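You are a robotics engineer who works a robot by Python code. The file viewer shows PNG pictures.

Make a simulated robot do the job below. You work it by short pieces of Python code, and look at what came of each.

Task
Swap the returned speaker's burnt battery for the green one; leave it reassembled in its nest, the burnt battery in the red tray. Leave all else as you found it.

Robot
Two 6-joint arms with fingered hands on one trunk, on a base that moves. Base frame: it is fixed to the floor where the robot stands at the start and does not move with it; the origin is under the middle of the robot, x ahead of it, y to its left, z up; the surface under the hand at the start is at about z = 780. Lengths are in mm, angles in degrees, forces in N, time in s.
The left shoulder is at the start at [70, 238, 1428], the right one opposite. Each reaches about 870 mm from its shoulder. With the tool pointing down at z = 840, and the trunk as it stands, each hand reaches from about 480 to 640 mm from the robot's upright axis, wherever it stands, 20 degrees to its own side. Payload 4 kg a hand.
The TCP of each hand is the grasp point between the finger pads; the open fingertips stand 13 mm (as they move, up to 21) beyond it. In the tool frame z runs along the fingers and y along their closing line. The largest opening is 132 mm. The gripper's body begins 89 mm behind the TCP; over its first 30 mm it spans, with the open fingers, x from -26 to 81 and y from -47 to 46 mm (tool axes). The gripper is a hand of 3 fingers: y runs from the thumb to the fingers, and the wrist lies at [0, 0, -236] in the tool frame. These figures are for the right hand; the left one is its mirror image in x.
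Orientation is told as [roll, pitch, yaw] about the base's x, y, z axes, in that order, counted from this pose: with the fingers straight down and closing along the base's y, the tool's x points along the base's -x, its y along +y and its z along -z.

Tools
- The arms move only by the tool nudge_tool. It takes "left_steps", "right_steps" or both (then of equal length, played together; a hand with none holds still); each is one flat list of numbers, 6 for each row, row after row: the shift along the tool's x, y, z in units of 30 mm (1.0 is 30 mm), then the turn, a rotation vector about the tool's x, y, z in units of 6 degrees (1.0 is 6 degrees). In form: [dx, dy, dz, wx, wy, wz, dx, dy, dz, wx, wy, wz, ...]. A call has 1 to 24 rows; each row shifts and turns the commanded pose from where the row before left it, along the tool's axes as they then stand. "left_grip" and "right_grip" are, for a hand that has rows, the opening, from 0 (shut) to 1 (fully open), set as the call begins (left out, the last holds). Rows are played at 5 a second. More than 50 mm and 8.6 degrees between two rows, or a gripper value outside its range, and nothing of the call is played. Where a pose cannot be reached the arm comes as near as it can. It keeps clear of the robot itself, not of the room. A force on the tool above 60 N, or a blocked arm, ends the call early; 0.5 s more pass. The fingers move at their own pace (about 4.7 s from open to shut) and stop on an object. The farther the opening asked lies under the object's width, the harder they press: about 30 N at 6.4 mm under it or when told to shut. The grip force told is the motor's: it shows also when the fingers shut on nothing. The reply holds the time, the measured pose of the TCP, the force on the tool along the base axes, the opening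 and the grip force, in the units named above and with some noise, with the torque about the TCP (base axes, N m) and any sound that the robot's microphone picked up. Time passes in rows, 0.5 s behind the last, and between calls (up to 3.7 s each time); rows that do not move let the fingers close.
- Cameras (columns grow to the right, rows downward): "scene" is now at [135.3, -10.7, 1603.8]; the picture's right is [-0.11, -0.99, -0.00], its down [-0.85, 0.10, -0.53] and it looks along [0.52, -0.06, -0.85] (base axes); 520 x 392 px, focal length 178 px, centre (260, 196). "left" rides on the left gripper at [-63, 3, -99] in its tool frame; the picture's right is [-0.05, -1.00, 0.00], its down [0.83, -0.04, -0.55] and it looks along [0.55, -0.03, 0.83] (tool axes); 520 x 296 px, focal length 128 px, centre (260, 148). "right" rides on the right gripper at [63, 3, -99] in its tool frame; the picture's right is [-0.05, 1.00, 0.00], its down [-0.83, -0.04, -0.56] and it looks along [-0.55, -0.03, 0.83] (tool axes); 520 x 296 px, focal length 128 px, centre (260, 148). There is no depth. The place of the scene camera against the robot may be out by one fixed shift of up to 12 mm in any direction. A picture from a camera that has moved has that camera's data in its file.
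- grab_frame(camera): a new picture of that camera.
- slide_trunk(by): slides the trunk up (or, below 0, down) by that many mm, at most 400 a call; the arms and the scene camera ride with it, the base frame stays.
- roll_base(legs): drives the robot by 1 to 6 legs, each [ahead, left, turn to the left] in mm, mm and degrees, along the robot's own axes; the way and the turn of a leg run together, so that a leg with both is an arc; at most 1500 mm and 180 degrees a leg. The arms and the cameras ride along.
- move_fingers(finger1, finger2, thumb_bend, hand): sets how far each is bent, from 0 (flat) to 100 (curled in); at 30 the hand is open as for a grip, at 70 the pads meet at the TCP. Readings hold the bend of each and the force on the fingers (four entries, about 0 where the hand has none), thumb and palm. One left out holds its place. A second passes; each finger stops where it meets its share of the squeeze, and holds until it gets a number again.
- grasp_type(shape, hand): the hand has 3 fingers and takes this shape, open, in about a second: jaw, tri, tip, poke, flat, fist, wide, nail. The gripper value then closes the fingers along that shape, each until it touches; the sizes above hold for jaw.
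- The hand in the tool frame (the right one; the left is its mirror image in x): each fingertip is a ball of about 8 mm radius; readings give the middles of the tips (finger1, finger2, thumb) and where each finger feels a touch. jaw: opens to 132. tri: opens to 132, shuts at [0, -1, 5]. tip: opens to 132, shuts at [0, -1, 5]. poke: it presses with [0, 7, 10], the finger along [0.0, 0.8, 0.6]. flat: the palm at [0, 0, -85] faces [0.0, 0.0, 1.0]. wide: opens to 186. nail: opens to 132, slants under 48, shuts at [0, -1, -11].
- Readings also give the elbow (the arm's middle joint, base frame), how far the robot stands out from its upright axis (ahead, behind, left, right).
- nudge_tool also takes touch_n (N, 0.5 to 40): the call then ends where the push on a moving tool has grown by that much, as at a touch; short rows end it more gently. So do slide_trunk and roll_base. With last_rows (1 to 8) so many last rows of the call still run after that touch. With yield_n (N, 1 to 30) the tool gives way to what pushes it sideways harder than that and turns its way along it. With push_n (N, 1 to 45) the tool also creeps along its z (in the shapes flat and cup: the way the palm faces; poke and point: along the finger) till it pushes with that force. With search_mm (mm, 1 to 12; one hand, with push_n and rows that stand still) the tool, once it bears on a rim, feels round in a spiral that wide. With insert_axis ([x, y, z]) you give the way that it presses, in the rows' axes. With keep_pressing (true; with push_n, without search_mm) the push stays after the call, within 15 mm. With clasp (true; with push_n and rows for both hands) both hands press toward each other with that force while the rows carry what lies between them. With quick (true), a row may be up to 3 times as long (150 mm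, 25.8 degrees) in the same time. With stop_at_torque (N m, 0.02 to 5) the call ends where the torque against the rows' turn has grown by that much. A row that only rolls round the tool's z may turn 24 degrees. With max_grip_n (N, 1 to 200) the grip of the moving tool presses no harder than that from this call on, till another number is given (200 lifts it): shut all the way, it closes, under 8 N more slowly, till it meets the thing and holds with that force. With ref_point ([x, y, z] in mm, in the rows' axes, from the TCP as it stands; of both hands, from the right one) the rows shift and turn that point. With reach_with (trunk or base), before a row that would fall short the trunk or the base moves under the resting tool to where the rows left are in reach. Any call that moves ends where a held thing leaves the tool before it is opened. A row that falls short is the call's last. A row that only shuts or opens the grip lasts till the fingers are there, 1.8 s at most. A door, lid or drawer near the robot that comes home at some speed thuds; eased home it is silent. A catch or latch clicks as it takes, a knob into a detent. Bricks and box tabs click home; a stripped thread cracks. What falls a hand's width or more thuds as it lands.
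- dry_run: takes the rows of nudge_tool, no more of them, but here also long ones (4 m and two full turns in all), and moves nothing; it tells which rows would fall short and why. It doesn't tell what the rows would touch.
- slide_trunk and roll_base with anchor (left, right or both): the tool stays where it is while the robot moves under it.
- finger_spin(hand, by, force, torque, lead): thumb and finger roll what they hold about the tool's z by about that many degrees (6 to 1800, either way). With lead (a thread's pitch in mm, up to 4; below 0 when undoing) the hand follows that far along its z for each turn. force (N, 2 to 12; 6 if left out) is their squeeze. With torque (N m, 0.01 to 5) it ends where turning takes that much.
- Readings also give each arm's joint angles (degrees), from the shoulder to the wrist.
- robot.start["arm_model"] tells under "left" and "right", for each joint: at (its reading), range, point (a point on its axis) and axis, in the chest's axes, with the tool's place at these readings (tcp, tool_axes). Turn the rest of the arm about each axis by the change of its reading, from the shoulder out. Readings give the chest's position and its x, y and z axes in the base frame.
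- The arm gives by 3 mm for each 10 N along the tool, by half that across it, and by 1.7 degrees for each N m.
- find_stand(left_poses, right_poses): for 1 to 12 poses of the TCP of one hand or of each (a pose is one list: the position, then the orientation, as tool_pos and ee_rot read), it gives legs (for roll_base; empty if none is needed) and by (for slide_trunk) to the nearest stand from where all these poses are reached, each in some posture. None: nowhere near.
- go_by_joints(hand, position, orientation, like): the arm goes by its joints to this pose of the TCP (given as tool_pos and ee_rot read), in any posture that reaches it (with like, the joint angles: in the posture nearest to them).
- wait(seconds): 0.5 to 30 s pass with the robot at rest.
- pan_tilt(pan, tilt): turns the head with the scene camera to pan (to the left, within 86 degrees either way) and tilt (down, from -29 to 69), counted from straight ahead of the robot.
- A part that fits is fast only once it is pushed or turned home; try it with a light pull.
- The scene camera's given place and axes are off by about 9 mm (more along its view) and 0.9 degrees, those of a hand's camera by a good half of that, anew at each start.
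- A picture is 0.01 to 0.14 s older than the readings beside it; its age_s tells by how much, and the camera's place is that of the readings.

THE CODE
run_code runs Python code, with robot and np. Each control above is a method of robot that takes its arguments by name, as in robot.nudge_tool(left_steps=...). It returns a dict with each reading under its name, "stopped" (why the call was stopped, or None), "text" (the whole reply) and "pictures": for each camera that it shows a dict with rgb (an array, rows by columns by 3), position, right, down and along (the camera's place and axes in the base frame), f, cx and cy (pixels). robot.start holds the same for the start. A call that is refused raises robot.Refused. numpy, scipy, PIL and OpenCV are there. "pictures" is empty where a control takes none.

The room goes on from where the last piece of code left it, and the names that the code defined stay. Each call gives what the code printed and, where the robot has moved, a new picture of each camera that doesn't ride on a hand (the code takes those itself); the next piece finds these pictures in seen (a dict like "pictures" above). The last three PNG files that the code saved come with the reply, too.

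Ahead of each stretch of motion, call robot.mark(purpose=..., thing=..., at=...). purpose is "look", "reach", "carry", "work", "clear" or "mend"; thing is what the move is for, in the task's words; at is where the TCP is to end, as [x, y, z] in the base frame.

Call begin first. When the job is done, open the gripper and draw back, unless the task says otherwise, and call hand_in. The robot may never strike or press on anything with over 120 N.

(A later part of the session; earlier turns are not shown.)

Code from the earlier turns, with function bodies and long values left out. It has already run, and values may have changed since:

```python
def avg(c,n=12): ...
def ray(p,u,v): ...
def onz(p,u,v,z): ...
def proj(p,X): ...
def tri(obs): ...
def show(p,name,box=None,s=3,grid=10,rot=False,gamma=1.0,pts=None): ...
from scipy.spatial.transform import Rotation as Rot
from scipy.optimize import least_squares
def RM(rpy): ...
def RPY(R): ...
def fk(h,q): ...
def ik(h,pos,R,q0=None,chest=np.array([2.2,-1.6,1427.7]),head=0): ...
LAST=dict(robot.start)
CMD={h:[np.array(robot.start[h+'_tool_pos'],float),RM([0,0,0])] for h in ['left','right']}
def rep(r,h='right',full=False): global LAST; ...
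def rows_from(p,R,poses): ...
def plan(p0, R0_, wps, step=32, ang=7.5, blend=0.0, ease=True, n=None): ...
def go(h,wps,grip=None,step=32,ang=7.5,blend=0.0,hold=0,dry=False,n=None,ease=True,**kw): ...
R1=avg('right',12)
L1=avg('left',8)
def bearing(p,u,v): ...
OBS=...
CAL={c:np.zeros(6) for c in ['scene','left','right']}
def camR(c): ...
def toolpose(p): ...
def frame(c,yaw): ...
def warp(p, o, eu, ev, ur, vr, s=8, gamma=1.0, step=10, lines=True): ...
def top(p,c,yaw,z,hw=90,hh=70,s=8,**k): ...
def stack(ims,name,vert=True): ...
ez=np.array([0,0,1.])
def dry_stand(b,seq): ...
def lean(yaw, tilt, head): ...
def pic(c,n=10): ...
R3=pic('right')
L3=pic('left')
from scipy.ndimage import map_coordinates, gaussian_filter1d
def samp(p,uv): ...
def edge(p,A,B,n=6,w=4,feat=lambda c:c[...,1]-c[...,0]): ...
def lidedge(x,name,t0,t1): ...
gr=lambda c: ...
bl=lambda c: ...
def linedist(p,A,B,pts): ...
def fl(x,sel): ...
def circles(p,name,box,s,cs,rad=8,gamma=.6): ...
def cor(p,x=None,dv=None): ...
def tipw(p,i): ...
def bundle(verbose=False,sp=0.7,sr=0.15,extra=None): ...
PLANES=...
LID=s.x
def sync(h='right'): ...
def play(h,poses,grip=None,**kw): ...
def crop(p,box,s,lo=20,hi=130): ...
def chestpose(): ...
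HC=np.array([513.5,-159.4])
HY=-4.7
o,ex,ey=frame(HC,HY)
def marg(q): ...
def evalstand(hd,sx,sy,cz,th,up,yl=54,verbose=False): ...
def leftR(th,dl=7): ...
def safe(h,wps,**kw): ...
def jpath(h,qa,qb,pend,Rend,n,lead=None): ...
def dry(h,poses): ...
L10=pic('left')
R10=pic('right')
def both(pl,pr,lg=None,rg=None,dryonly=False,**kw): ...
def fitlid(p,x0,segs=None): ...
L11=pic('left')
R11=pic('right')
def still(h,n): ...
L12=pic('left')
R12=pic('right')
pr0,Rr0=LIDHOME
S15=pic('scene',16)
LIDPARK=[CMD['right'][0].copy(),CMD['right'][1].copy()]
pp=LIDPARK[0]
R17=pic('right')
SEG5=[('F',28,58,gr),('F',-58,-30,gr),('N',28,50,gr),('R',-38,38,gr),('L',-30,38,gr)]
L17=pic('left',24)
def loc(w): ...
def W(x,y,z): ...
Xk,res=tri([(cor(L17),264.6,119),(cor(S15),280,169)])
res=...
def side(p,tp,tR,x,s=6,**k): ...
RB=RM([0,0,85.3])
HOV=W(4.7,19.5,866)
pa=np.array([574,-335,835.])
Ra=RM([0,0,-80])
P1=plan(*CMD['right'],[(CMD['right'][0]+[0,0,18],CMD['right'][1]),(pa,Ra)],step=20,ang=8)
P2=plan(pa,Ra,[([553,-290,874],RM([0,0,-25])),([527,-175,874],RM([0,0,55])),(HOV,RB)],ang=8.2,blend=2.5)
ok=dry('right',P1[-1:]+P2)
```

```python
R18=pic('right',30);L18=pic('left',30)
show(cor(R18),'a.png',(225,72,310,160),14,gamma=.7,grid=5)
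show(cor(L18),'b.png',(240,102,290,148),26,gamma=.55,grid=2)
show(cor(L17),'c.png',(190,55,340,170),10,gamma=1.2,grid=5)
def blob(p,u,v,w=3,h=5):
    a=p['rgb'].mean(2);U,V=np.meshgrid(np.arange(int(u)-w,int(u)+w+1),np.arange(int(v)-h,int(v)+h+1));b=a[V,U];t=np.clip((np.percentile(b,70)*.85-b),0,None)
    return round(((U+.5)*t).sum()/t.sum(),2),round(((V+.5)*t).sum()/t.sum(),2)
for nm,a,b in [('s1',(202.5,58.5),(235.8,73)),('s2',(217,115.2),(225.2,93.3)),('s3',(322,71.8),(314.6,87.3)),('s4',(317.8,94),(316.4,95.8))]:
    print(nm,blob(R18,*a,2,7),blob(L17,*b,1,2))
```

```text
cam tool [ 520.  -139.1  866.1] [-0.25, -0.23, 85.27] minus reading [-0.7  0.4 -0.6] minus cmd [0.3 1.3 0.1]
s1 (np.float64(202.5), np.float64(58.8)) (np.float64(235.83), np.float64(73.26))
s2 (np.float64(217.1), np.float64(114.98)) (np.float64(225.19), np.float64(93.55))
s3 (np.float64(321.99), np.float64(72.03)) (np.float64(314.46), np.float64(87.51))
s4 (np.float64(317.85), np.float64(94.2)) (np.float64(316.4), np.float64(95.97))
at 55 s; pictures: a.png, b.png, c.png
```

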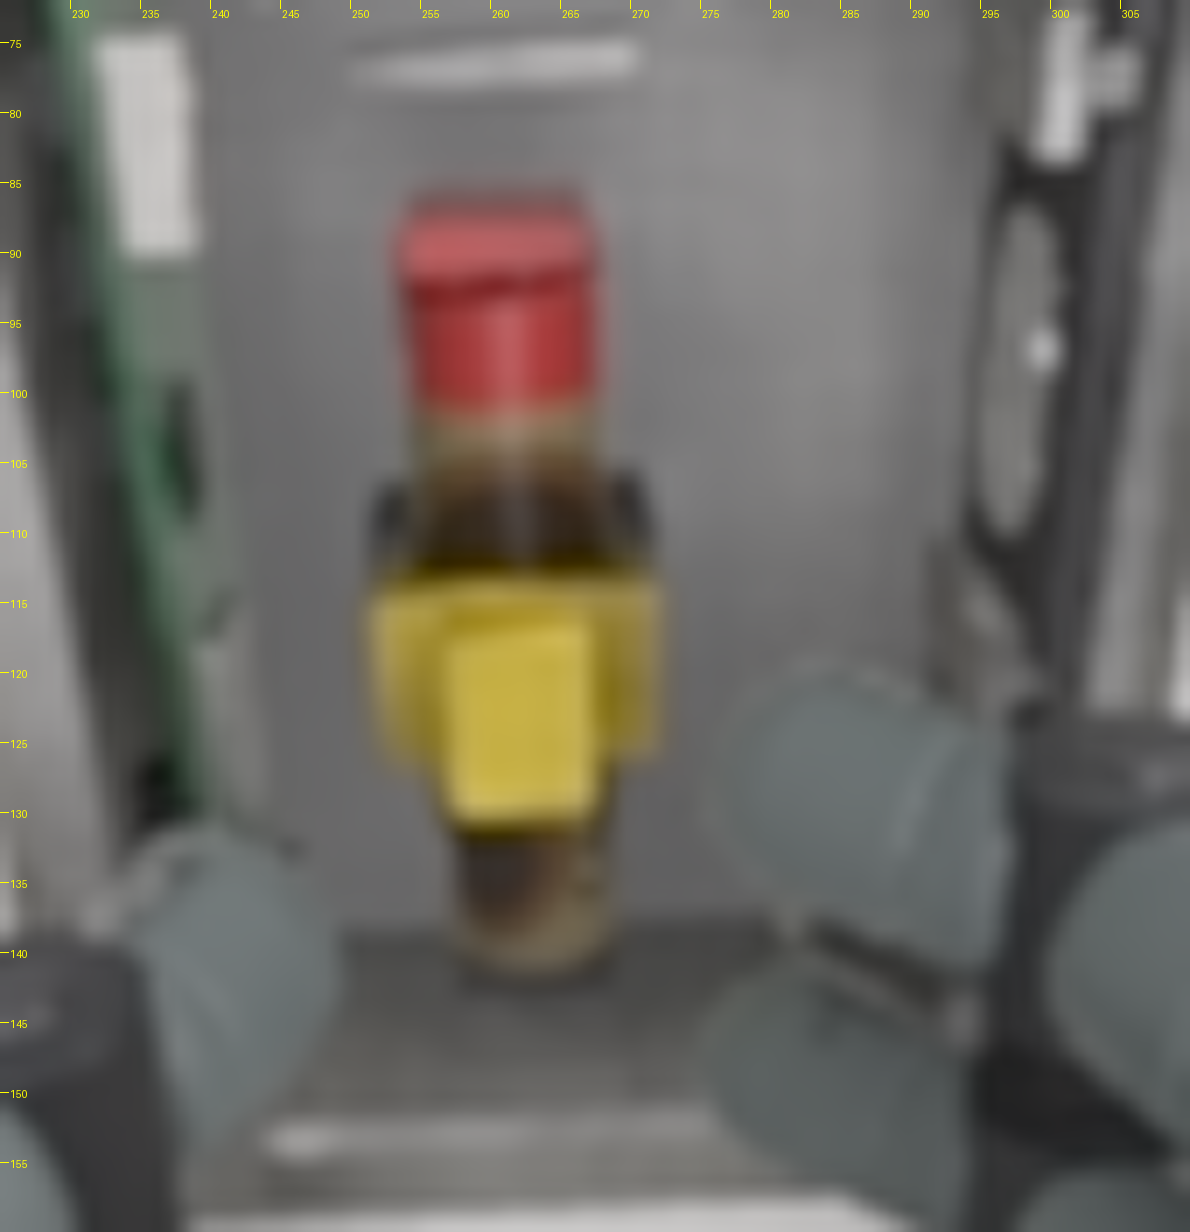

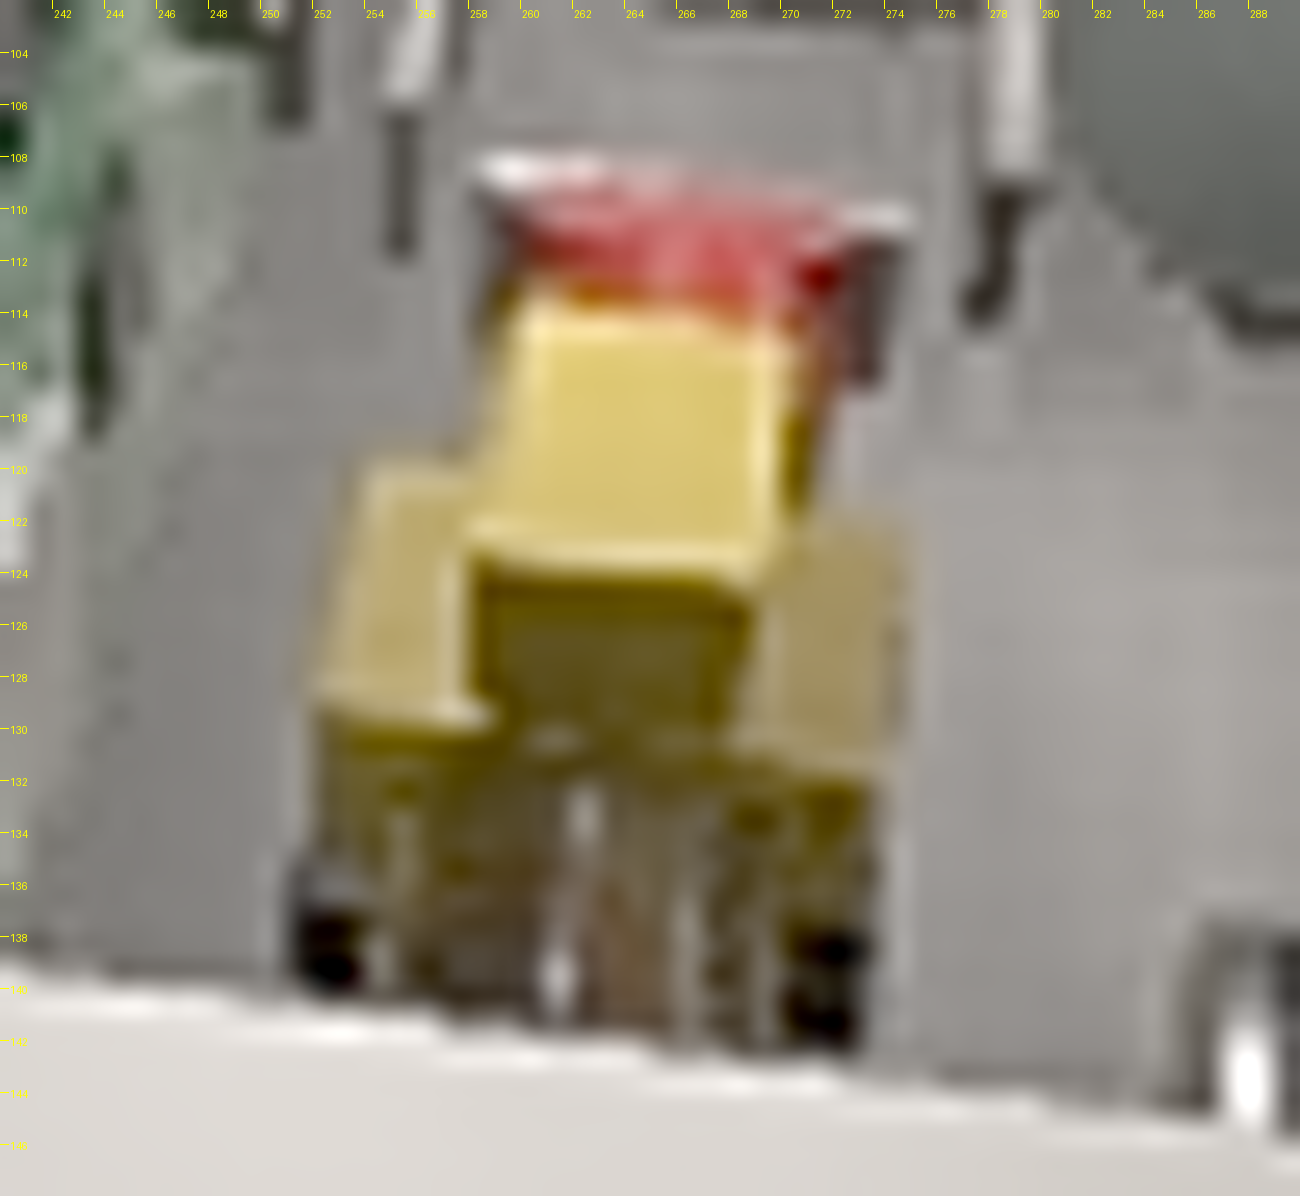

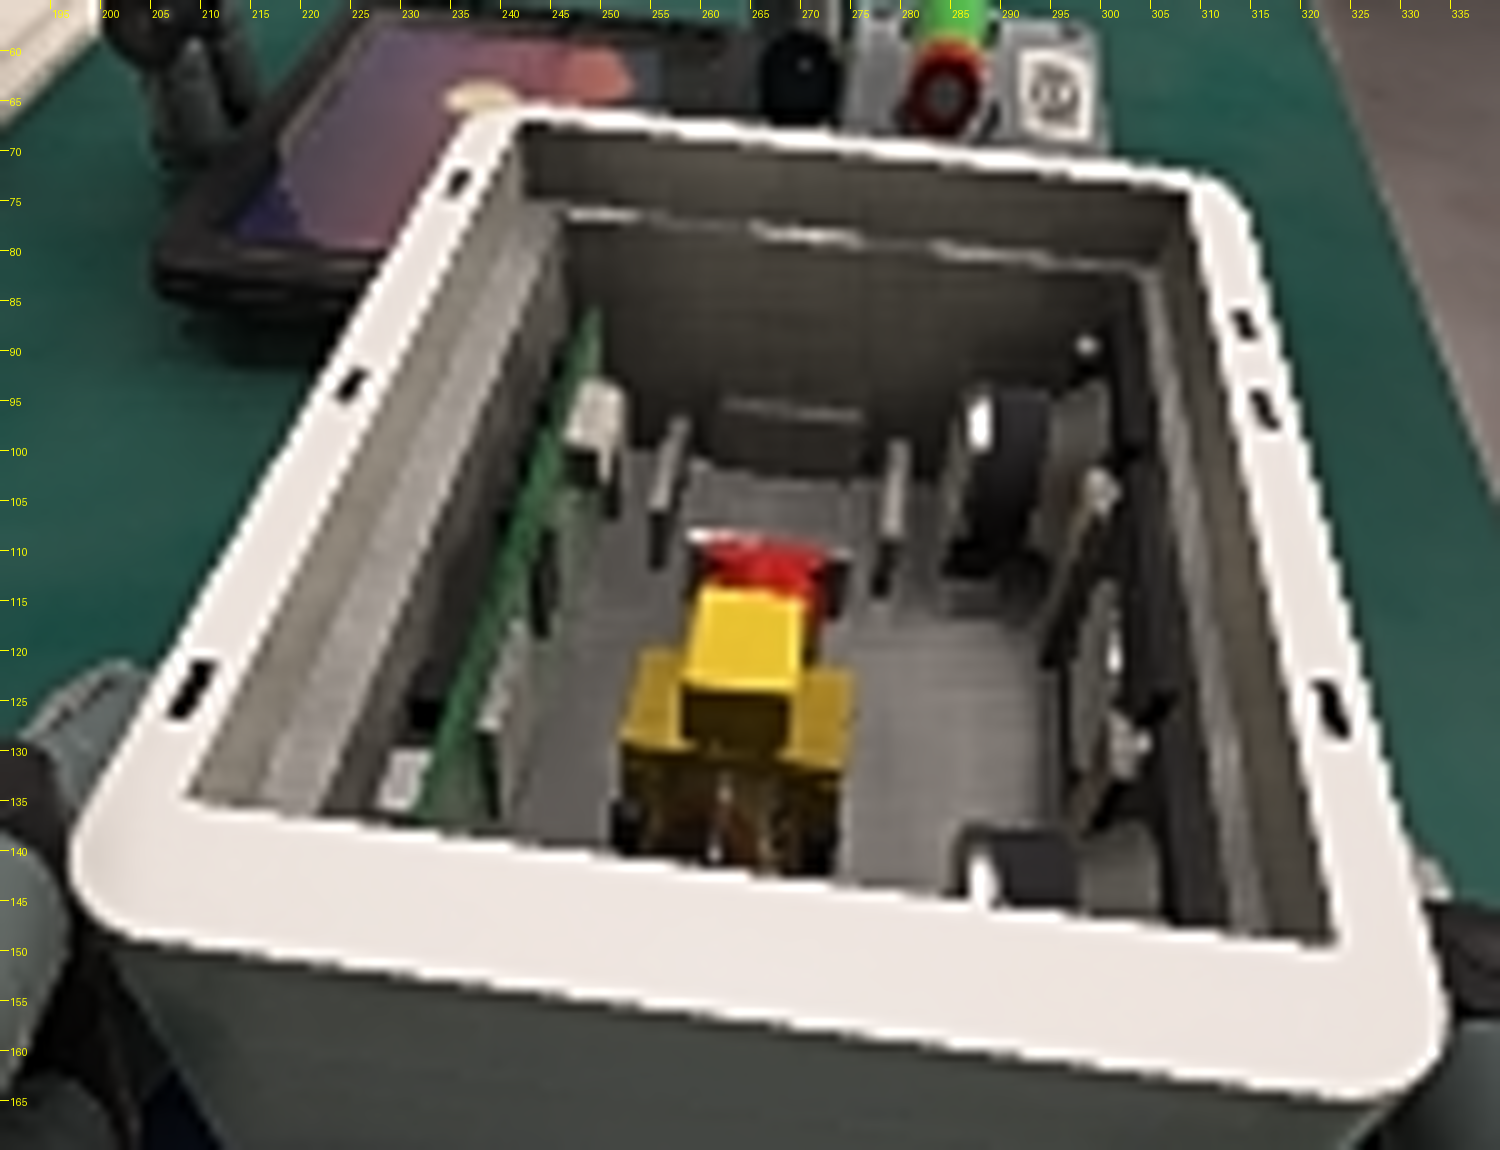

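```python
OBS.update({'s1':[(R18,202.5,58.8),(L18,235.83,73.26)],'s2':[(R18,217.1,115),(L18,225.19,93.55)],'s3':[(R18,322,72),(L18,314.46,87.5)],'s4':[(R18,317.85,94.2),(L18,316.4,96)],
'iFR':[(R18,199.2,24.7),(L18,241.6,67.2),(S15,299.9,159.5)],'iNR':[(R18,326.9,15),(L18,309,74.3),(S15,303,176.2)],
'kFR':[(R18,256.6,117.2),(L18,259.6,113.4)],'kNR':[(R18,267.1,116.4),(L18,270.4,114.8)],'kNL':[(R18,267.6,130.5),(L18,269.5,124.3)],'kFL':[(R18,257,131.1),(L18,258,123.2)],
'bFR':[(R18,251.3,114.1),(L18,253.8,119.6)],'bNR':[(R18,272,113.1),(L18,275.2,122.2)],'bNL':[(R18,271.9,125.8),(L18,274.2,131.9)],'bFL':[(R18,252.6,126.8),(L18,251.8,129.4)],
'wF':[(R18,250,77.4),(L18,258.5,108.4)],'wN':[(R18,270.7,75.9),(L18,275.2,110.4)],
'conL':[(R18,239,90.2),(L18,251.8,100.3)],'conR':[(R18,238.2,74.3),(L18,252.6,93.5)],
'ledFR':[(R18,213.3,32.8),(L18,246.3,76.8)],'ledNR':[(R18,316.3,25),(L18,303.8,82.8)],
'ribF':[(R18,244,72),(L18,255.6,106)],'ribN':[(R18,275.3,70.3),(L18,278.8,108.8)],'pcbR':[(R18,227.2,57.3),(L18,249.2,85.8)]})
OBS['pFR']+=[(L18,276.2,55)];OBS['pNR']+=[(L18,299.6,57.6)]
OBS['sun']+=[(L10,263.9,80),(L11,264.4,83.8),(R10,271.6,150.2),(R11,271.3,158)] if False else []
OBS['screwL']+=[(L10,256.5,165),(L11,254.3,209.9),(R10,259.7,21.5),(R11,256.6,12.6)]
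OBS['nNL']+=[(L10,304,164),(L11,322.8,205.3),(R10,200.3,39.8),(R11,189.8,34)]
OBS['nFL']+=[(L10,213,150.5),(R10,321.6,32.5)]
PLANES+=[['s1','s2','s3','s4','iFR','iNR'],['kFR','kNR','kNL','kFL'],['bFR','bNR','bNL','bFL']]
T18=np.array([[12,20.5,5],[-12,20.5,5],[0,-21.5,4.3]]);R18['tips']=T18
SIL2=[(R3,R3,2,201.6,142.5),(R3,R3,2,191.5,134.1),(R3,R3,2,198.8,136.6),(R3,R3,0,327.1,125.7),(R3,R3,0,337,117.3),(R3,R3,0,330.2,119.6),(R3,R3,1,322,146.5),(R3,R3,1,330,139.2),
(L3,R3,0,412,161.6),(L3,R3,0,416.5,158.1),(L1,R1,0,370.6,134.7),(L1,R1,1,386.7,130.3),
(L10,R10,0,218.5,79.5),(L10,R10,0,223.5,74),(L10,R10,2,316.3,82),(L10,R10,2,322,87.6),(L11,R11,0,202,100.4),(L11,R11,0,208.9,93.5),(L11,R11,2,330,103.5),(L11,R11,2,338,111.5),(L11,R11,1,216.2,82.5),
(L18,R18,2,250.9,89),(L18,R18,2,241,99.6),(L18,R18,1,280.5,102.5),(L18,R18,0,281.6,88.5),(R18,R18,2,249.2,141.5),(R18,R18,0,275.6,128.5),(R18,R18,0,284.5,119.6),(R18,R18,1,275,148)]
def tpose(p,dv=None): 
    q=cor(p,np.zeros(6),dv);return toolpose(q)
def bundle(verbose=(),sp=1.0,sr=0.12):
    names=list(OBS);X0=np.array([tri([(cor(p),u,v) for p,u,v in OBS[n]])[0] for n in names]);cs=['scene','left','right']
    views={id(p):p for n in names for p,_,_ in OBS[n]};views.update({id(s[k]):s[k] for s in SIL2 for k in(0,1)});vs=list(views);nv=len(vs)
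    byv={k:[(i,u,v) for i,n in enumerate(names) for p,u,v in OBS[n] if id(p)==k] for k in vs};byv={k:np.array(v) for k,v in byv.items() if v}
    own={id(s[1]) for s in SIL2};gi=[[names.index(n) for n in g] for g in PLANES]
    def f(x):
        cal={c:x[6*i:6*i+6] for i,c in enumerate(cs)};dv=x[20:20+6*nv].reshape(-1,6);Xs=x[20+6*nv:].reshape(-1,3);res=[]
        Q={k:cor(views[k],cal[views[k]['cam']],dv[i]) for i,k in enumerate(vs)};TP={k:tpose(views[k],dv[vs.index(k)]) for k in own}
        for k,a in byv.items(): res+=list(((proj(Q[k],Xs[a[:,0].astype(int)])-a[:,1:])/0.3).ravel())
        for p,w,i,u,v in SIL2:
            q=Q[id(p)];c=TP[id(w)][0]+TP[id(w)][1]@w['tips'][i];d=ray(q,u,v);c=c-q['position'];res.append((np.linalg.norm(c-d*(c@d))-x[18+(i==2)])/0.7)
        res+=[(x[18]-7.7)/.5,(x[19]-8.5)/.5]+list((dv/([sp]*3+[sr]*3)).ravel())
        res+=list(cal['scene']/[9,9,10,.6,.6,.6])+list(cal['left']/[3,3,4,.35,.35,.35])+list(cal['right']/[3,3,4,.35,.35,.35])
        for g in gi:
            z=Xs[g,2];res+=list((z-z.mean())/0.3)
        return np.array(res)
    s=least_squares(f,np.r_[np.concatenate([CAL[c] for c in cs]),7.7,8.5,np.concatenate([views[k].get('dv',np.zeros(6)) for k in vs]),X0.ravel()],loss='soft_l1',f_scale=1.5,max_nfev=15)
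    sd=np.sqrt(np.diag(np.linalg.pinv(s.jac.T@s.jac)))
    for i,c in enumerate(cs): CAL[c]=s.x[6*i:6*i+6];print(c,np.round(CAL[c],2).tolist(),np.round(sd[6*i:6*i+6],2).tolist())
    for i,k in enumerate(vs): views[k]['dv']=s.x[20+6*i:26+6*i]
    X=dict(zip(names,s.x[20+6*nv:].reshape(-1,3)));print('r',s.x[18:20],'cost',s.cost,len(s.fun),len(s.x))
    for n in verbose: print(n,loc(X[n]),[np.round(proj(cor(p),X[n])-[u,v],1).tolist() for p,u,v in OBS[n]])
    return X
CAL_OLD={k:v.copy() for k,v in CAL.items()}
X=bundle(verbose=list(OBS)[18:]+['pFR','pNR','nNL','nFL','nFR','nNR'])
print(R18['dv'],L18['dv'],'tcp local',loc(tpose(R18)[0]))
```

```text
scene [-2.43, 9.13, -9.53, -0.16, -0.14, -0.28] [4.72, 5.52, 4.61, 0.38, 0.34, 0.27]
left [-4.67, -0.84, -5.05, -0.31, -0.11, 0.12] [0.79, 0.83, 1.06, 0.14, 0.11, 0.13]
right [-2.36, 3.09, -5.96, -0.2, 0.09, -0.35] [0.55, 0.54, 0.79, 0.15, 0.17, 0.14]
r [7.4 8.8] cost 64.29243240048214 424 233
s1 [ 51.1 -48.1 843. ] [[0.1, -0.1], [-0.2, 0.1]]
s2 [ 50.6  -0.1 842.9] [[-0.0, 0.0], [0.0, 0.0]]
s3 [-49.5 -33.7 843. ] [[0.0, -0.0], [-0.1, 0.1]]
s4 [-49.7 -15.6 843. ] [[0.1, -0.0], [-0.1, 0.1]]
iFR [ 47.6 -68.5 842.8] [[-0.0, 0.0], [0.2, -0.1], [-0.1, -0.3]]
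iNR [-45.4 -68.9 842.8] [[0.2, 0.1], [-0.6, -0.3], [0.1, 0.3]]
kFR [ 10.6   9.3 829.8] [[-0.2, 0.2], [0.2, -0.2]]
kNR [ -1.6   9.  829.7] [[-0.2, 0.2], [0.2, -0.3]]
kNL [ -1.9  26.  830.3] [[-0.1, -0.3], [0.0, 0.3]]
kFL [ 10.5  26.3 830.2] [[0.4, -0.3], [-0.4, 0.2]]
bFR [ 17.2   8.9 819.2] [[-0.1, 0.1], [0.1, -0.1]]
bNR [ -8.2   8.8 819.2] [[-0.0, 0.1], [0.0, -0.1]]
bNL [ -8.1  25.2 819.4] [[-0.0, -0.1], [-0.0, 0.1]]
bFL [ 16.9  25.5 819.3] [[-0.0, -0.0], [-0.0, 0.1]]
wF [ 16.3 -29.5 806.6] [[-0.3, 0.0], [0.4, 0.0]]
wN [ -7.4 -29.9 806.4] [[-0.1, 0.0], [0.1, 0.0]]
conL [ 26.7 -19.8 825. ] [[0.6, -0.1], [-1.5, -0.1]]
conR [ 26.1 -34.4 825.7] [[-0.1, 0.0], [0.2, 0.0]]
ledFR [ 41.2 -65.3 831.8] [[0.1, -0.0], [-0.1, -0.0]]
ledNR [-42.3 -65.8 831.9] [[0.0, 0.0], [-0.0, 0.0]]
ribF [ 22.2 -35.1 806. ] [[0.0, -0.0], [-0.1, -0.0]]
ribN [-12.5 -35.  806. ] [[-0.1, -0.0], [0.2, 0.0]]
pcbR [ 33.7 -48.5 828.1] [[0.1, -0.0], [-0.1, -0.0]]
pFR [   5.6 -300.   786.8] [[0.7, 0.1], [0.1, -0.1], [-0.2, -0.3], [-0.0, 0.2]]
pNR [ -60.1 -300.2  786.8] [[-0.2, 0.3], [-0.1, -0.1], [0.5, -0.1], [0.2, -0.3], [0.1, -0.1]]
nNL [-66.9  87.3 789.2] [[-0.2, -0.1], [-0.0, 0.0], [0.1, 0.1], [0.2, -0.0], [-0.0, 0.0], [-0.1, -0.3], [-0.0, 0.6], [0.0, 0.2], [-0.3, 0.0]]
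nFL [ 68.1  87.8 789.1] [[0.2, -0.0], [0.1, 0.3], [-0.2, -0.1], [-0.1, 0.1], [0.1, -0.1], [0.0, 0.0], [0.0, -0.1]]
nFR [ 68.9 -86.1 789. ] [[0.2, 0.3], [0.3, 0.1], [0.1, -0.0], [-0.0, -0.1]]
nNR [-67.3 -87.8 789.2] [[-0.0, -0.0], [-0.1, 0.3], [0.1, -0.0]]
[ 0.3 -0.1 -0.2  0.  -0.   0.1] [ 0.1  0.5  0.1  0.  -0.  -0. ] tcp local [  4.6  20.6 866.2]
at 55 s; pictures: none, as the robot has not moved
```

```python
def dl(x,y,z): return x*ex+y*ey+z*ez
ph=CMD['right'][0].copy()
PK=ph+dl(0.5,-3.1,-34.0)
r=play('right',[(ph+dl(0.5*a,-3.1*a,z),RB) for a,z in [(.3,-3),(.6,-7),(.9,-12),(1,-17),(1,-22),(1,-27),(1,-31),(1,-34)]],grip=19/132,touch_n=3)
L19=pic('left',16);R19=pic('right',16)
show(cor(L19),'a.png',(205,60,325,160),11,gamma=.7)
show(cor(R19),'b.png',(205,75,325,175),11,gamma=.7,pts=[X[k] for k in ['kFR','kNR','kNL','kFL']])
```

```text
t 56.9 stopped: None
   tool_pos=[518.2, -142.9, 831.6] | ee_rot=[0.0, -0.2, 85.2] | contact_force=[-0.8, 0.9, 0.7] | torque=[0.01, -0.02, -0.01] | finger_gap=17.6 | grip_force=0.0 | finger forces=[0.0, 0.0, 0.1, 0.0, 0.6, 0.0] | fingertips=[[12.3, 17.7, 4.9], [-11.2, 17.7, 5.2], [0.9, -18.0, 4.4]] | joint angles=[38.4, -11.6, 0.0, 68.6, -9.3, -107.2, -170.6]
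   > left_touch: [[-11.1, 55.3, 5.1], [13.6, 56.9, 5.9], [-0.2, -54.3, 5.2]]
   > right_touch: [-, -, [0.2, -27.8, 5.3]]
   > right joints allow a turn about the tool's z of: [340.0, 0.0]
cam tool [ 520.1 -141.8  833.9] [-0.2, -0.23, 85.21] minus reading [1.9 1.1 2.3] minus cmd [0.1 1.7 1.9]
at 57 s; pictures: scene, a.png, b.png
```

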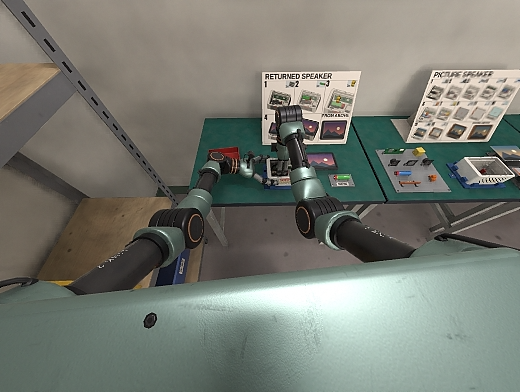

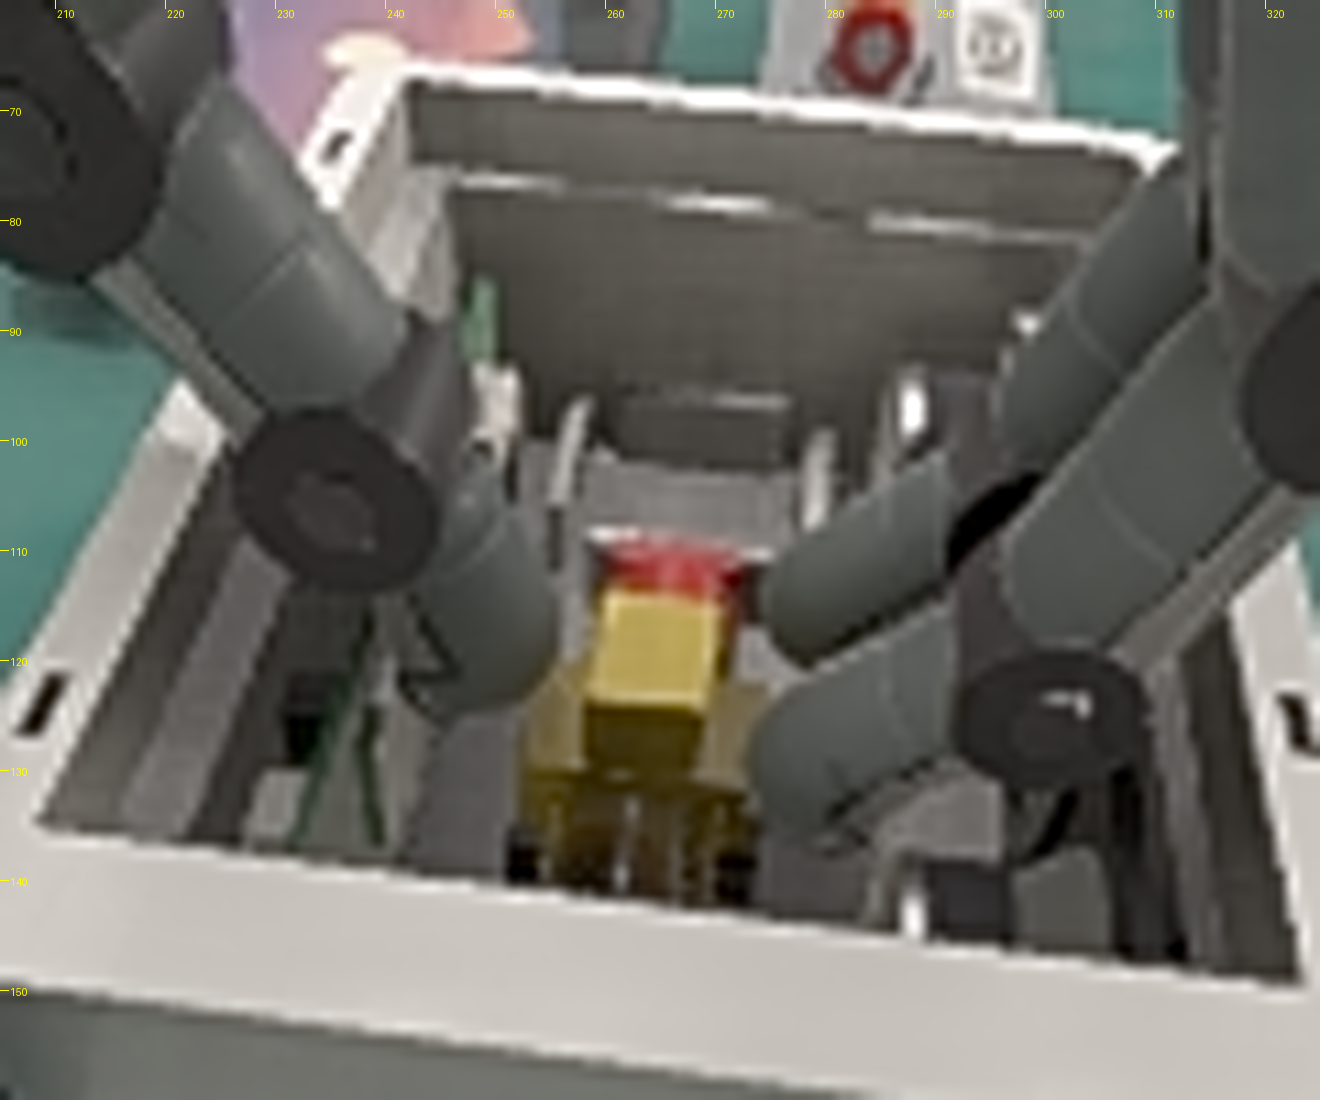

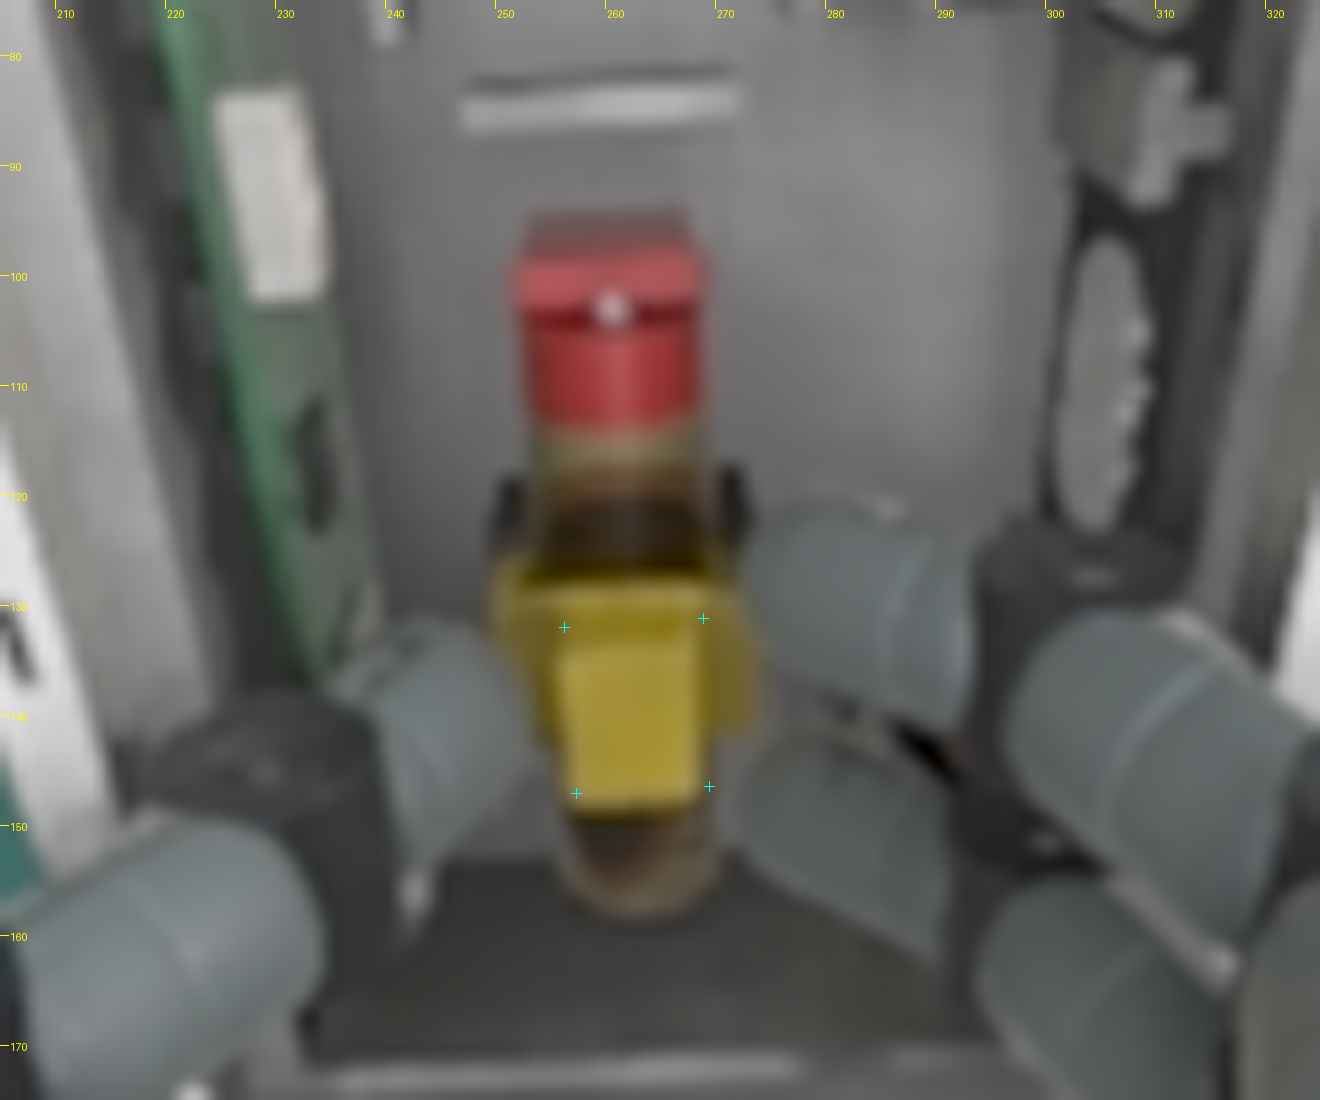

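```python
lum=lambda c:c.mean(-1)
def edge2(q,A,B,w=4):
    a=proj(q,A);b=proj(q,B);H,Wd=q['rgb'].shape[:2]
    if min(a[0],b[0],a[1],b[1])<w+1 or max(a[0],b[0])>Wd-w-1 or max(a[1],b[1])>H-w-1: return None
    t=(b-a)/np.linalg.norm(b-a);nr=np.array([-t[1],t[0]]);s=np.arange(-w,w+.01,.1)
    pr=np.mean([lum(samp(q,a+(b-a)*f+s[:,None]*nr)) for f in np.linspace(0,1,9)],0)
    return (a+b)/2,nr,s,gaussian_filter1d(pr,6,order=1,mode='nearest')*10,pr
RIM={'oF':(0,54.3,-1),'iF':(0,47.5,1),'iN':(0,-45.6,-1),'oN':(0,-53,1),'iR':(1,-68.7,-1),'oR':(1,-76,1),'iL':(1,57,1),'oL':(1,72,-1)}  # axis, offset, side on which the white lies
def rimpts(q,model,w=3.5,dz=0):
    out=[]
    for nm,(ax,off,sg) in RIM.items():
        c0,c1=model.get(nm,(off,0))
        for t in (np.arange(-60,52,8) if ax==0 else np.arange(-40,41,8)):
            P=lambda t,d=0:W(c0+c1*t+d,t,843+dz) if ax==0 else W(t,c0+c1*t+d,843+dz)
            e=edge2(q,P(t-4),P(t+4),w)
            if e is None: continue
            m,nr,s,g,pr=e;sign=np.sign((proj(q,P(t,sg))-proj(q,P(t)))@nr);k=np.argmax(g*sign)
            if g[k]*sign>18 and 3<k<len(s)-4 and pr.max()>150: out.append((nm,t,m+s[k]*nr))
    return out
q=cor(R18);pts=rimpts(q,{});RIMM={}
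for nm,(ax,off,sg) in RIM.items():
    a=np.array([loc(onz(q,*uv,843)) for n_,t,uv in pts if n_==nm])
    if len(a)>2:
        s=least_squares(lambda c:a[:,ax]-c[0]-c[1]*a[:,1-ax],[off,0],loss='cauchy',f_scale=.2);RIMM[nm]=tuple(s.x);print(nm,len(a),'%.2f slope %.2f deg rms %.2f'%(s.x[0],np.degrees(s.x[1]),np.median(abs(s.fun))))
def moved(q,x,c):
    Rr=Rot.from_rotvec(np.radians(x[3:])).as_matrix();r=dict(q);r['position']=c+Rr@(q['position']-c)+x[:3]
    for k in('right','down','along'): r[k]=Rr@q[k]
    return r
def localize(p,quiet=False):
    p['dv']=np.zeros(6);q0=cor(p);c=p['tp'];x=np.zeros(6)
    for it,w in enumerate([5,3,2.5]):
        pts=[a for a in rimpts(moved(q0,x,c),RIMM,w) if a[0] in RIMM]
        uv=np.array([a[2] for a in pts]);ax=np.array([RIM[a[0]][0] for a in pts]);cs=np.array([RIMM[a[0]] for a in pts])
        def f(x):
            q=moved(q0,x,c);d=q['along']+np.outer((uv[:,0]-q['cx'])/q['f'],q['right'])+np.outer((uv[:,1]-q['cy'])/q['f'],q['down'])
            Pw=q['position']+d*((843-q['position'][2])/d[:,2])[:,None]-o;l=np.c_[Pw@ex,Pw@ey];i=np.arange(len(l))
            return np.r_[(l[i,ax]-cs[:,0]-cs[:,1]*l[i,1-ax])/0.25,x/[3,3,3,.15,.15,.4]]
        s=least_squares(f,x,loss='soft_l1' if it==0 else 'cauchy');x=s.x
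    p['q']=moved(q0,x,c);p['tp2']=c+x[:3];p['tR2']=Rot.from_rotvec(np.radians(x[3:])).as_matrix()@p['tR']
    if not quiet: print('tcp local',np.round(loc(p['tp2']),2).tolist(),'rpy',np.round(RPY(p['tR2']),2).tolist(),'n',len(pts),'med %.2f'%(np.median(abs(s.fun))*.25),'shift',np.round(x,2).tolist(),'cmd local',loc(CMD[p['cam']][0]))
    return p['q']
dv18=R18['dv'].copy();localize(R18);R18['dv']=dv18
q=localize(R19)
show(q,'b.png',(205,75,325,175),11,gamma=.7,pts=[X[k] for k in ['kFR','kNR','kNL','kFL']])
```

```text
oF 11 54.71 slope -0.41 deg rms 0.03
iF 11 46.85 slope -0.59 deg rms 0.02
iN 10 -45.79 slope -0.35 deg rms 0.03
oN 10 -53.75 slope -0.46 deg rms 0.03
iR 11 -68.67 slope 0.42 deg rms 0.01
oR 4 -74.61 slope 0.13 deg rms 0.01
iL 8 59.69 slope 0.67 deg rms 0.12
oL 9 73.96 slope 0.18 deg rms 0.08
tcp local [4.65, 20.47, 866.23] rpy [-0.25, -0.23, 85.16] n 79 med 0.01 shift [-0.23, -0.28, 0.17, 0.0, -0.0, -0.1] cmd local [  5.2  16.4 832. ]
tcp local [4.31, 16.9, 832.83] rpy [-0.19, -0.24, 85.16] n 70 med 0.08 shift [-0.95, -1.1, -1.03, 0.01, 0.01, -0.05] cmd local [  5.2  16.4 832. ]
at 57 s; pictures: b.png
```

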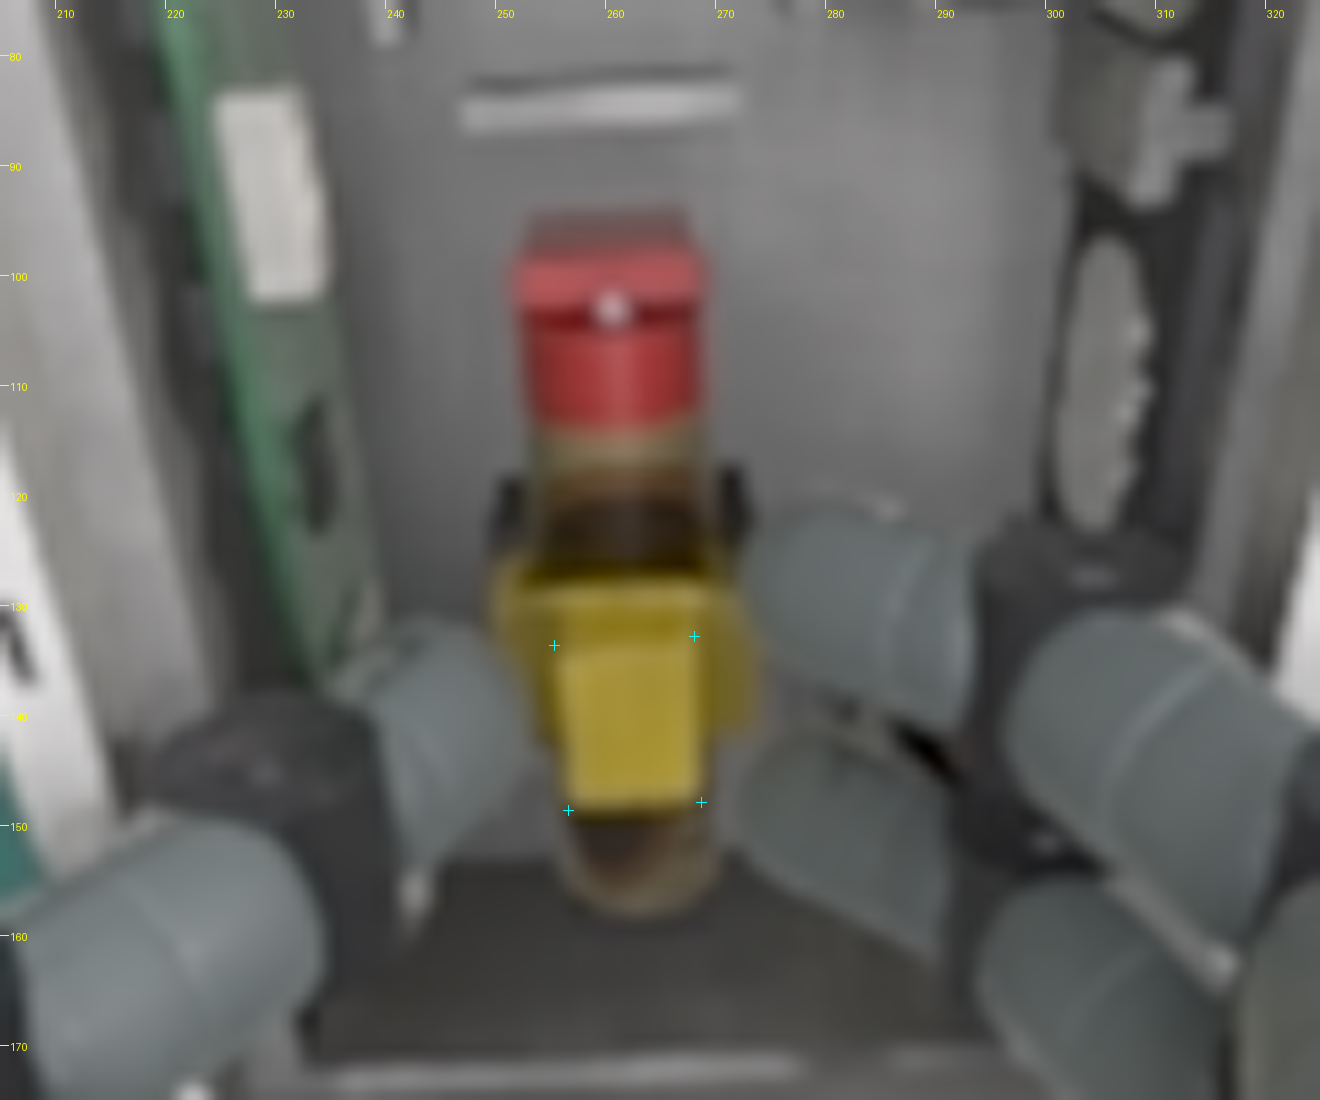

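```python
PK=CMD['right'][0]+dl(0,0.5,-0.9)
r=play('right',[(PK,RB)]*3,grip=0,max_grip_n=7)
L20=pic('left',16);R20=pic('right',16);q=localize(R20)
def touches(r,p):
    for t in r.get('right_touch',[]):
        if isinstance(t,(list,tuple,np.ndarray)): print('  touch local',loc(p['tp2']+p['tR2']@np.array(t,float)))
touches(r,R20)
show(cor(L20),'a.png',(225,85,315,160),14,gamma=.7)
show(q,'b.png',(225,90,305,170),13,gamma=.7,pts=[X[k] for k in ['kFR','kNR','kNL','kFL']])
```

```text
t 58.0 stopped: None
   tool_pos=[519.2, -142.2, 832.6] | ee_rot=[0.1, -0.2, 85.2] | contact_force=[-0.6, 0.2, 1.6] | torque=[-0.01, 0.06, 0.01] | finger_gap=8.6 | grip_force=7.6 | finger forces=[4.4, 3.9, 0.0, 0.1, 6.7, 0.0] | fingertips=[[11.2, 14.3, 5.8], [-12.6, 13.1, 6.6], [-0.4, -13.1, 4.1]] | joint angles=[38.6, -11.5, 0.0, 68.2, -9.2, -107.0, -170.5]
   > left_mean force: [0.43, -0.94, 1.7]
   > left_touch: [[-11.2, 55.0, 4.6], [13.2, 57.0, 6.3], [-0.2, -52.9, 5.2]]
   > right_mean force: [-1.27, 0.24, 1.72]
   > right_touch: [[7.1, 12.9, 13.8], [-7.9, 13.6, 14.0], [0.6, -6.5, 5.5]]
   > right joints allow a turn about the tool's z of: [340.0, 0.0]
cam tool [ 519.4 -141.6  832.9] [-0.12, -0.21, 85.18] minus reading [0.2 0.6 0.3] minus cmd [-0.6  1.3  1.8]
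tcp local [4.86, 17.25, 832.22] rpy [-0.13, -0.26, 85.19] n 70 med 0.07 shift [0.33, -0.97, -0.71, 0.06, -0.01, 0.01] cmd local [  5.2  16.9 831.1]
  touch local [ -8.   10.2 818.4]
  touch local [ -8.7  25.2 818.2]
  touch local [ 11.4  16.7 826.7]
at 58 s; pictures: scene, a.png, b.png
```

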